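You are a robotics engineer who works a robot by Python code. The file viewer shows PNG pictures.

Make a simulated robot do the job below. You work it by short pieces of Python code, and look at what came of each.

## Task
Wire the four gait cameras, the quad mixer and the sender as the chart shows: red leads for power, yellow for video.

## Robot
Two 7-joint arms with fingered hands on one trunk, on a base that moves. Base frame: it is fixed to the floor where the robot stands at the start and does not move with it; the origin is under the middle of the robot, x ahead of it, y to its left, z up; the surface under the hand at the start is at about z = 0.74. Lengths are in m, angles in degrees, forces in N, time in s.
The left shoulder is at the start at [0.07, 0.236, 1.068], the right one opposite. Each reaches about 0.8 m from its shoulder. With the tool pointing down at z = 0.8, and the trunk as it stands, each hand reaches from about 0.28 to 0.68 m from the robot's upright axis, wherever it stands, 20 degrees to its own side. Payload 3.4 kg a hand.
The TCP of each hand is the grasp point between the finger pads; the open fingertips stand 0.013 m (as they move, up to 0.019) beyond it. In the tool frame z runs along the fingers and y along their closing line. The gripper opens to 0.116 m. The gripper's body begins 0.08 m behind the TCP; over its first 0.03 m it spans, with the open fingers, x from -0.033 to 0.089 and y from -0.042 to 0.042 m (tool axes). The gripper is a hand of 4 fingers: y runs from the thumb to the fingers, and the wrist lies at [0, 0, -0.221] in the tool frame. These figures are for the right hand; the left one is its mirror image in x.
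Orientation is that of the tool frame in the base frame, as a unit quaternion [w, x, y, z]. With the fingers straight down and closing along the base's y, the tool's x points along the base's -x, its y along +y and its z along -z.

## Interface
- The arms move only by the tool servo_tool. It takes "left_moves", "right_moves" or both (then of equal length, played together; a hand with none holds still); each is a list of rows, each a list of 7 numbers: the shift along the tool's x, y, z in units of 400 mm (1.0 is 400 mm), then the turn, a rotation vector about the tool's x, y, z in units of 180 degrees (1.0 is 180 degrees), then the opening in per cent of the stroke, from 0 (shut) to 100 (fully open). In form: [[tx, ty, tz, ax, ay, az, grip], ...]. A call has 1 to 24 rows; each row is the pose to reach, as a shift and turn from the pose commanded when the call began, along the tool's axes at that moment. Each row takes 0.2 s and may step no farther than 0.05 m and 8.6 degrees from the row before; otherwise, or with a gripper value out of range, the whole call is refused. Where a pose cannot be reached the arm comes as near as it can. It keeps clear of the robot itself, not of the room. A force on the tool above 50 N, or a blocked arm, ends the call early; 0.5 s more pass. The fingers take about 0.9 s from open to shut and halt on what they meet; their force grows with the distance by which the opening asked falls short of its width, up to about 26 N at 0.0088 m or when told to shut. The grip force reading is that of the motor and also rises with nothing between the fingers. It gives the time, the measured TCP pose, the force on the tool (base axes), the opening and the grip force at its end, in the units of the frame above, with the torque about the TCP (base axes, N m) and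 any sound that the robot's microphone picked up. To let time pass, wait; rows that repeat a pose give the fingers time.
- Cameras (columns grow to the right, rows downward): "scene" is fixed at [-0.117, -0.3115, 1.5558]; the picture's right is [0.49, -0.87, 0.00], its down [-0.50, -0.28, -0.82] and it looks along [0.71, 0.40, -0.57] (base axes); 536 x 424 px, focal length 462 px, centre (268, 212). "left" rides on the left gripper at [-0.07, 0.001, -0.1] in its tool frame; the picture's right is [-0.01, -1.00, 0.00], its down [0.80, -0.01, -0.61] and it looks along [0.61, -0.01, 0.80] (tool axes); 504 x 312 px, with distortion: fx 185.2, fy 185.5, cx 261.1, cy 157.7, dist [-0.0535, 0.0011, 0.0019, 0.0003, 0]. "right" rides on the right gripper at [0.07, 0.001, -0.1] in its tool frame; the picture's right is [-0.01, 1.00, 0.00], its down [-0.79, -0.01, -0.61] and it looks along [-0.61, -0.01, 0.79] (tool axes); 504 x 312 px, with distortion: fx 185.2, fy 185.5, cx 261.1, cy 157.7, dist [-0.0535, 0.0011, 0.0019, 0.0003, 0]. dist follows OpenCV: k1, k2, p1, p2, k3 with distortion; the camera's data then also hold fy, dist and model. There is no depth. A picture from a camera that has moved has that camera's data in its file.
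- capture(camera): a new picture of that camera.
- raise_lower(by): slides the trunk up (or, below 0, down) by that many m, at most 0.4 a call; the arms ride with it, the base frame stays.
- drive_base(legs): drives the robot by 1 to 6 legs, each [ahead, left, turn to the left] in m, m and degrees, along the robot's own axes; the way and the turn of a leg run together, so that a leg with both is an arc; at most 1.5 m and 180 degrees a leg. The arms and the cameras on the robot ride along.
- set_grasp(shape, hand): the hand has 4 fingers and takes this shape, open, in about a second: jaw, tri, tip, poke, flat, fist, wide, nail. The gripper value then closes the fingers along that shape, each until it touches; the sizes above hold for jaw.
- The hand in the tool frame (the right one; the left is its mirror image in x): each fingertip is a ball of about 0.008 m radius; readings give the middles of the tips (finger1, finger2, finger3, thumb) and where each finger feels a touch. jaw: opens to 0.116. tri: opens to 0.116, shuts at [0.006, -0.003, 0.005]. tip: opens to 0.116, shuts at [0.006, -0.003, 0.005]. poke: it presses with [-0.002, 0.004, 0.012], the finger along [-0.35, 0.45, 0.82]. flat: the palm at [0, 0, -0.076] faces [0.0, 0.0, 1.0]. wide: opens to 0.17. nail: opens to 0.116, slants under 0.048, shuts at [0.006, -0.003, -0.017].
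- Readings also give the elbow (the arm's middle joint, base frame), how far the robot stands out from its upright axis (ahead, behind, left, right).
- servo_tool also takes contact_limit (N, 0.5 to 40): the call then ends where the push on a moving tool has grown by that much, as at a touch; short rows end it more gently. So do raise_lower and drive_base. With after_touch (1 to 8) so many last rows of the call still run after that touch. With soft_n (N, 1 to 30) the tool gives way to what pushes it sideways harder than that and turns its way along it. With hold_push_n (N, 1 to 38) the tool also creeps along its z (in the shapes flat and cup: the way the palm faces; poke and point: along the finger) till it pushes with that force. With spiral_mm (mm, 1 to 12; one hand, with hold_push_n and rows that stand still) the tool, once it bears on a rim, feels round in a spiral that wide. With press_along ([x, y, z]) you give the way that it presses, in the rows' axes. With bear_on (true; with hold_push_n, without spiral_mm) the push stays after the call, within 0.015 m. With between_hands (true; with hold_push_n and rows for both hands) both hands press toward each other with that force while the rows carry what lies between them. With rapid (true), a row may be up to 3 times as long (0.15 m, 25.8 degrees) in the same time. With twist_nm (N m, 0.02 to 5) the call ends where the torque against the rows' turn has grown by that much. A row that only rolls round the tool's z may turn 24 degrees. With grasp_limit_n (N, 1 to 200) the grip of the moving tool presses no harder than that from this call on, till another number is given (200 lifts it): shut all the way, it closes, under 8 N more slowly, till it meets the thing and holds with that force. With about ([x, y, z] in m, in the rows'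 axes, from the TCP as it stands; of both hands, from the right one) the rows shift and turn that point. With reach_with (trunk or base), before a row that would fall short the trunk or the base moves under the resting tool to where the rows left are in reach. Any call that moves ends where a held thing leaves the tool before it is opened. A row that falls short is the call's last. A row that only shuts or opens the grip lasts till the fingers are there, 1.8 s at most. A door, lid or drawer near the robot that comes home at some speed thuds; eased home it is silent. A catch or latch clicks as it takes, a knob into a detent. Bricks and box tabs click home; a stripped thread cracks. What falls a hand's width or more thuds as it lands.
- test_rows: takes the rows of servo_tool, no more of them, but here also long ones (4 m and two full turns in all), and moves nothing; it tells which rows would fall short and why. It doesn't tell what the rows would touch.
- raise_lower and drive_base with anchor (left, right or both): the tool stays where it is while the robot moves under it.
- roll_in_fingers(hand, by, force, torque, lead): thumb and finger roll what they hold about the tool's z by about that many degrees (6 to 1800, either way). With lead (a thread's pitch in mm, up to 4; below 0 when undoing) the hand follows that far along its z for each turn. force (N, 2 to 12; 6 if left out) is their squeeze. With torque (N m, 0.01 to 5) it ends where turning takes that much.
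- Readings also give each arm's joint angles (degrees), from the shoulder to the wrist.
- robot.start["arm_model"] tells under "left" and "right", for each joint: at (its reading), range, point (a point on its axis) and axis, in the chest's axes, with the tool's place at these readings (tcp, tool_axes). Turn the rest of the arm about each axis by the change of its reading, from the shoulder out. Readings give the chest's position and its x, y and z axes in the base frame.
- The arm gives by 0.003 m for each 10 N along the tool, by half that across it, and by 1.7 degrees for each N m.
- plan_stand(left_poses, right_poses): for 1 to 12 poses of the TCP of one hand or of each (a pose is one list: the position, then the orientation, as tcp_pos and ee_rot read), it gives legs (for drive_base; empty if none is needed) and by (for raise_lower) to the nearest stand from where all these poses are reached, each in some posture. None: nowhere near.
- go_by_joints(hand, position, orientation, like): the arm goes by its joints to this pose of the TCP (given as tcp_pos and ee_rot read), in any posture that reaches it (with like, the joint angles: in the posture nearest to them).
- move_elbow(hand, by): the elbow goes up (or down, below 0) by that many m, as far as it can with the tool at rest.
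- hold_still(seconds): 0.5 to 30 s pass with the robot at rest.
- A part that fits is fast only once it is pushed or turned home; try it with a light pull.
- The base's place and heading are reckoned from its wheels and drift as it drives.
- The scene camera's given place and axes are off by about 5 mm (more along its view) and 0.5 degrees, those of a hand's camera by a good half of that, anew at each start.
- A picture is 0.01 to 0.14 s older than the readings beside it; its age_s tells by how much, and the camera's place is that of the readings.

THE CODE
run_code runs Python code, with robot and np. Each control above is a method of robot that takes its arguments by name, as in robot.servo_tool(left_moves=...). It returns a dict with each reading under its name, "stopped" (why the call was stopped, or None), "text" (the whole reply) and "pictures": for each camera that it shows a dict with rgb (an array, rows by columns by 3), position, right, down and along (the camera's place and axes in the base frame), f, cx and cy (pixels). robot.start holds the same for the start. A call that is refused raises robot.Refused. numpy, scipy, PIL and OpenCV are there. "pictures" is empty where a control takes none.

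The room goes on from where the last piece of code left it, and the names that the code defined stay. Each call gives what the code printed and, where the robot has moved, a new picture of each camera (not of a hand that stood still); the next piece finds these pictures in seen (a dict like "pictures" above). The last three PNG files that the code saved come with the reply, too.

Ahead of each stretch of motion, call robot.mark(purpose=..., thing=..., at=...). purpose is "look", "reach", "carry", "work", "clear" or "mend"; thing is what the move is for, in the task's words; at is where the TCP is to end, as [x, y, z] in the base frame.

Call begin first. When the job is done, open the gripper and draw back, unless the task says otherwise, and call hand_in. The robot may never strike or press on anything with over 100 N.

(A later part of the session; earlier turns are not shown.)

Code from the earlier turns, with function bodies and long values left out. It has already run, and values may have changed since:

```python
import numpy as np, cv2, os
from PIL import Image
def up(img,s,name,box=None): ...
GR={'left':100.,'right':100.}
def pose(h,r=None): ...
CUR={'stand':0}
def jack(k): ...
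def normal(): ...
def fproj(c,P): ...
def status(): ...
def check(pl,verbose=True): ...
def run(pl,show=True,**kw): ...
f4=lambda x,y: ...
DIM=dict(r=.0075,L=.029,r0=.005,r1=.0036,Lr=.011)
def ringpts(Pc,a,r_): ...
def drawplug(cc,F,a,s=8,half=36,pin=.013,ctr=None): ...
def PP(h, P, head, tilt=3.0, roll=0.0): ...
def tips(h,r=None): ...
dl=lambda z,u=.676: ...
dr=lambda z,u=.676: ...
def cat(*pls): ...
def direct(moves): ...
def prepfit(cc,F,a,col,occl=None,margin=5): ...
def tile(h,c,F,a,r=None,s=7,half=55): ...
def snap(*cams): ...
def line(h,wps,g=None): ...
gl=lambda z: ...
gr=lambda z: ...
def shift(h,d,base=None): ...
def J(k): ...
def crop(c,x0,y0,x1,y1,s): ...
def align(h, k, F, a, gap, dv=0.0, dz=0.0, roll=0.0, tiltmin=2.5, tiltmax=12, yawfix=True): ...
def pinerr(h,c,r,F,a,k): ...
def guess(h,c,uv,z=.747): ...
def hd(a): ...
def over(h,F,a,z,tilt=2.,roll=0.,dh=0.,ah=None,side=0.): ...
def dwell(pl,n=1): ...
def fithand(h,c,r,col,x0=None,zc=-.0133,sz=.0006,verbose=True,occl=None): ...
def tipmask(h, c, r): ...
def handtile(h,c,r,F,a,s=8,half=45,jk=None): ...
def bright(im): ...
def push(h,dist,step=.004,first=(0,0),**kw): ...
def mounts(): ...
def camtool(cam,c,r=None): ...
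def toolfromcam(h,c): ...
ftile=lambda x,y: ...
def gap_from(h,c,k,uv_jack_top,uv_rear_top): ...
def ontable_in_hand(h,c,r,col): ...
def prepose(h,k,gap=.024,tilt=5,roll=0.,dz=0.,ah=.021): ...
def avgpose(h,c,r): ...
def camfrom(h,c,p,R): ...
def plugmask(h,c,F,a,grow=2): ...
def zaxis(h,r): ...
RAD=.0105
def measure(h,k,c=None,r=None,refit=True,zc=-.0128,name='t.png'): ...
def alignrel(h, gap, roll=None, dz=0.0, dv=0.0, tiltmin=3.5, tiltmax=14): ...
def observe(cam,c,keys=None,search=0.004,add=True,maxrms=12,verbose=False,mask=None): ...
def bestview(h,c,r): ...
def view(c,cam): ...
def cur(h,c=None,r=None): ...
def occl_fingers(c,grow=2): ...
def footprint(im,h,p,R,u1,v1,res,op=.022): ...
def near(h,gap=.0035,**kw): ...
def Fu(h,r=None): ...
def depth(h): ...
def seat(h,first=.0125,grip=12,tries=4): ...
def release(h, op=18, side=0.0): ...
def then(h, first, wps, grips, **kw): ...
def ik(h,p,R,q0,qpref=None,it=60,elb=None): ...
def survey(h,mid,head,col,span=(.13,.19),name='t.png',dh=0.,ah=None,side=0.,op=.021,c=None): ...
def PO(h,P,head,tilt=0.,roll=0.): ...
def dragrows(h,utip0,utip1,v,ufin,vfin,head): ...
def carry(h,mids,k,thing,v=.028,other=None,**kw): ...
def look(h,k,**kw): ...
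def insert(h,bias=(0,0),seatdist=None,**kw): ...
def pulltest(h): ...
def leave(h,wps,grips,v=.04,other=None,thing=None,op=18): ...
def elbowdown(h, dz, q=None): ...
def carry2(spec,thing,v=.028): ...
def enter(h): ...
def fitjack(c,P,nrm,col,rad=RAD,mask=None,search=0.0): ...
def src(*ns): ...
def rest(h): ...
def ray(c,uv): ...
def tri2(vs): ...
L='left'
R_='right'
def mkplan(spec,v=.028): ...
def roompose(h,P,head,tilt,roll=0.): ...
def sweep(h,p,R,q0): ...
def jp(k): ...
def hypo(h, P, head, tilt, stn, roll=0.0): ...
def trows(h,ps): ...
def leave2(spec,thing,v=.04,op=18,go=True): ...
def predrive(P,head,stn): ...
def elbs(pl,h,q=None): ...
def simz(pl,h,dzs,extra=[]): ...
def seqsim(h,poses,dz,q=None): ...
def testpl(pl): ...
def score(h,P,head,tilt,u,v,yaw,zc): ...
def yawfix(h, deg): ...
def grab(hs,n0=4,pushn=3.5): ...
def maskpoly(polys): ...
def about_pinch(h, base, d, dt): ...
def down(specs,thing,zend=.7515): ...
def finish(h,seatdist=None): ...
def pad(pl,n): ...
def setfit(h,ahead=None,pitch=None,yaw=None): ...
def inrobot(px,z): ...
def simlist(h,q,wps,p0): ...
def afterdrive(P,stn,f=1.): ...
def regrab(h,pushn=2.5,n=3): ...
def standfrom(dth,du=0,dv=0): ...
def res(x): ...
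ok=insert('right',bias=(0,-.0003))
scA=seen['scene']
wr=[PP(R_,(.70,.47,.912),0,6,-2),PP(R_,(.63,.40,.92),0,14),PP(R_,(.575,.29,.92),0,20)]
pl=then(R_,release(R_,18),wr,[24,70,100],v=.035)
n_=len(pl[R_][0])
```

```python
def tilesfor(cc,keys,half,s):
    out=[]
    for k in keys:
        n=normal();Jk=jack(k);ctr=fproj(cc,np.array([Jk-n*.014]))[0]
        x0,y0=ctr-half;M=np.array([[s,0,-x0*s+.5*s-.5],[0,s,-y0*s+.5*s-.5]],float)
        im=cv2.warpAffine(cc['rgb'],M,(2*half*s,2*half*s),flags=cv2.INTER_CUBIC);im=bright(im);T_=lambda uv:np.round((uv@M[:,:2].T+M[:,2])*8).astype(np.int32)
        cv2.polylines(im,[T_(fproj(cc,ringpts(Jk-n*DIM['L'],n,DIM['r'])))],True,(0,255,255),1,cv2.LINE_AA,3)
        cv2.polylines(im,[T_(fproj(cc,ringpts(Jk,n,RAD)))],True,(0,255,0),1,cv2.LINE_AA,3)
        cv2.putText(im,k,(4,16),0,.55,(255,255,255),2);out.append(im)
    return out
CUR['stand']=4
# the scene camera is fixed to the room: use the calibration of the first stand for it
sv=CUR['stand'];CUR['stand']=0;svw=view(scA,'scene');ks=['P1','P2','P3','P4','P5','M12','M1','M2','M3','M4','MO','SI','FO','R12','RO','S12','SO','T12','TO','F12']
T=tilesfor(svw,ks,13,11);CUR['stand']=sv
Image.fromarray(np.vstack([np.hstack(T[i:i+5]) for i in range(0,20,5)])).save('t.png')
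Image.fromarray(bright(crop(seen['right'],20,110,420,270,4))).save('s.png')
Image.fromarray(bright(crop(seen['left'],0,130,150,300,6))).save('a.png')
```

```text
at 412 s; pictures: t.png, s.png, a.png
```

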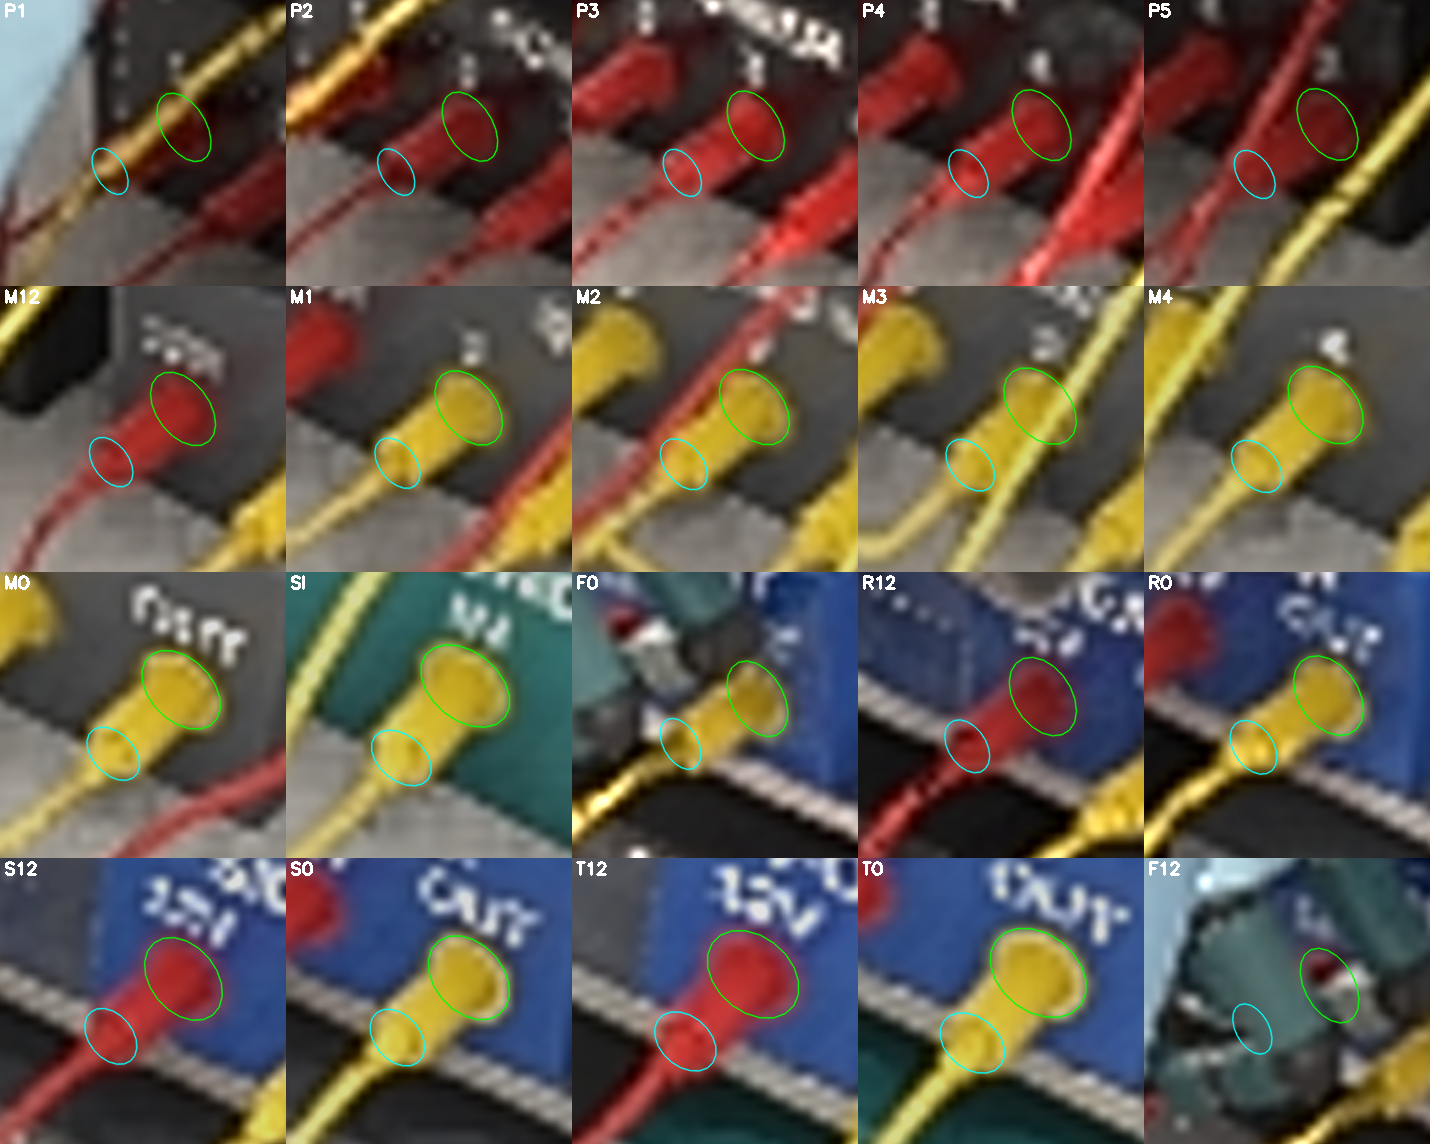

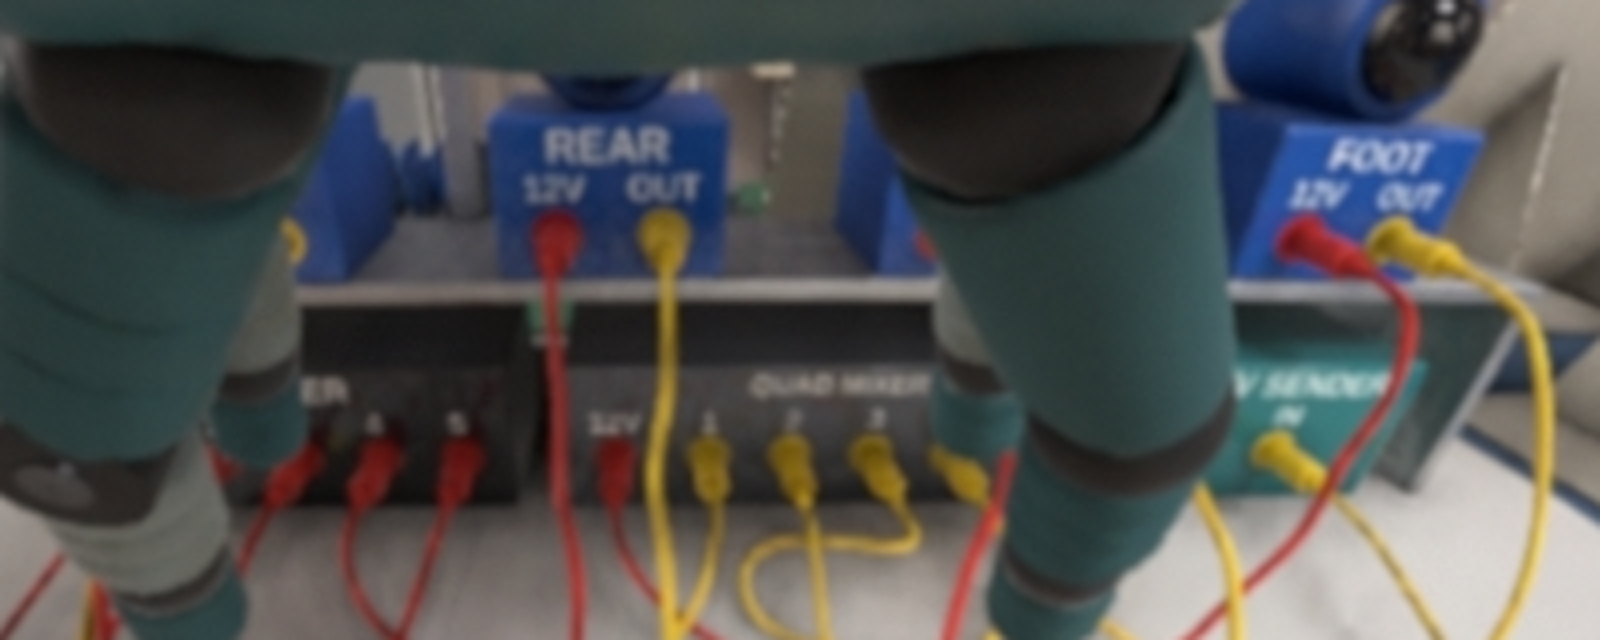

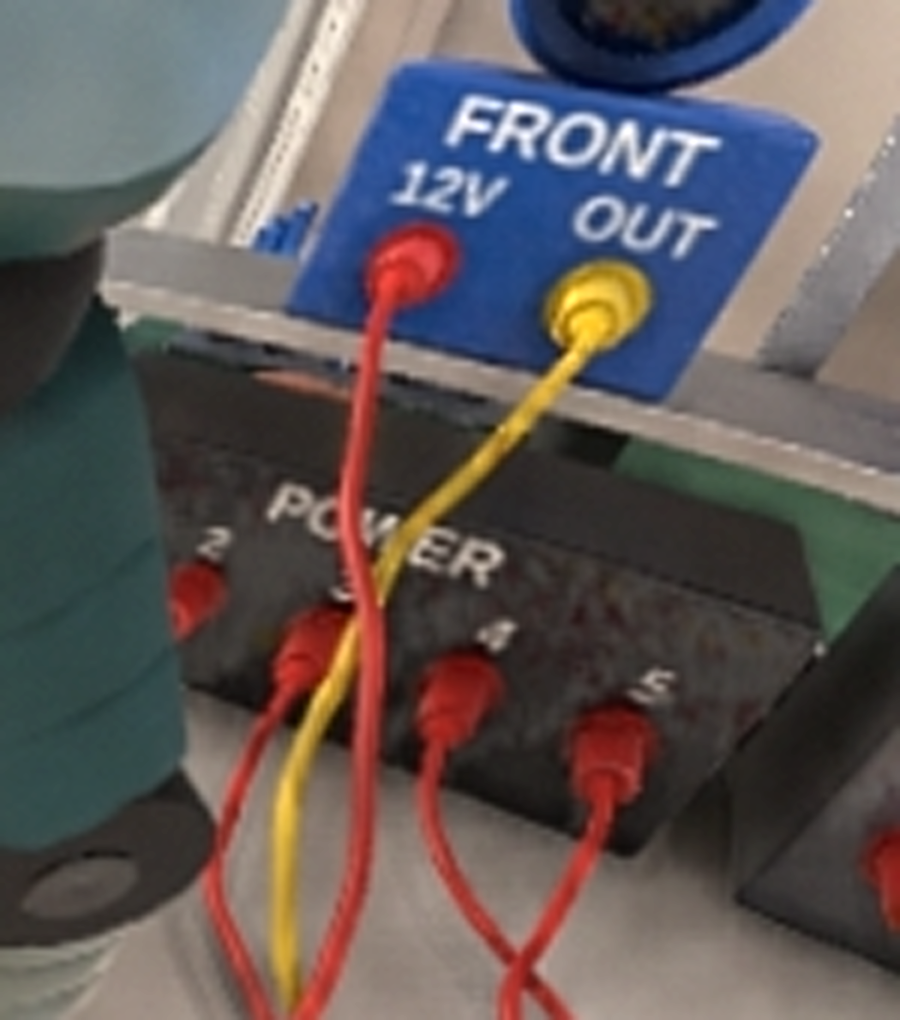

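Request:
hand_in()

```text
Handed in.
```

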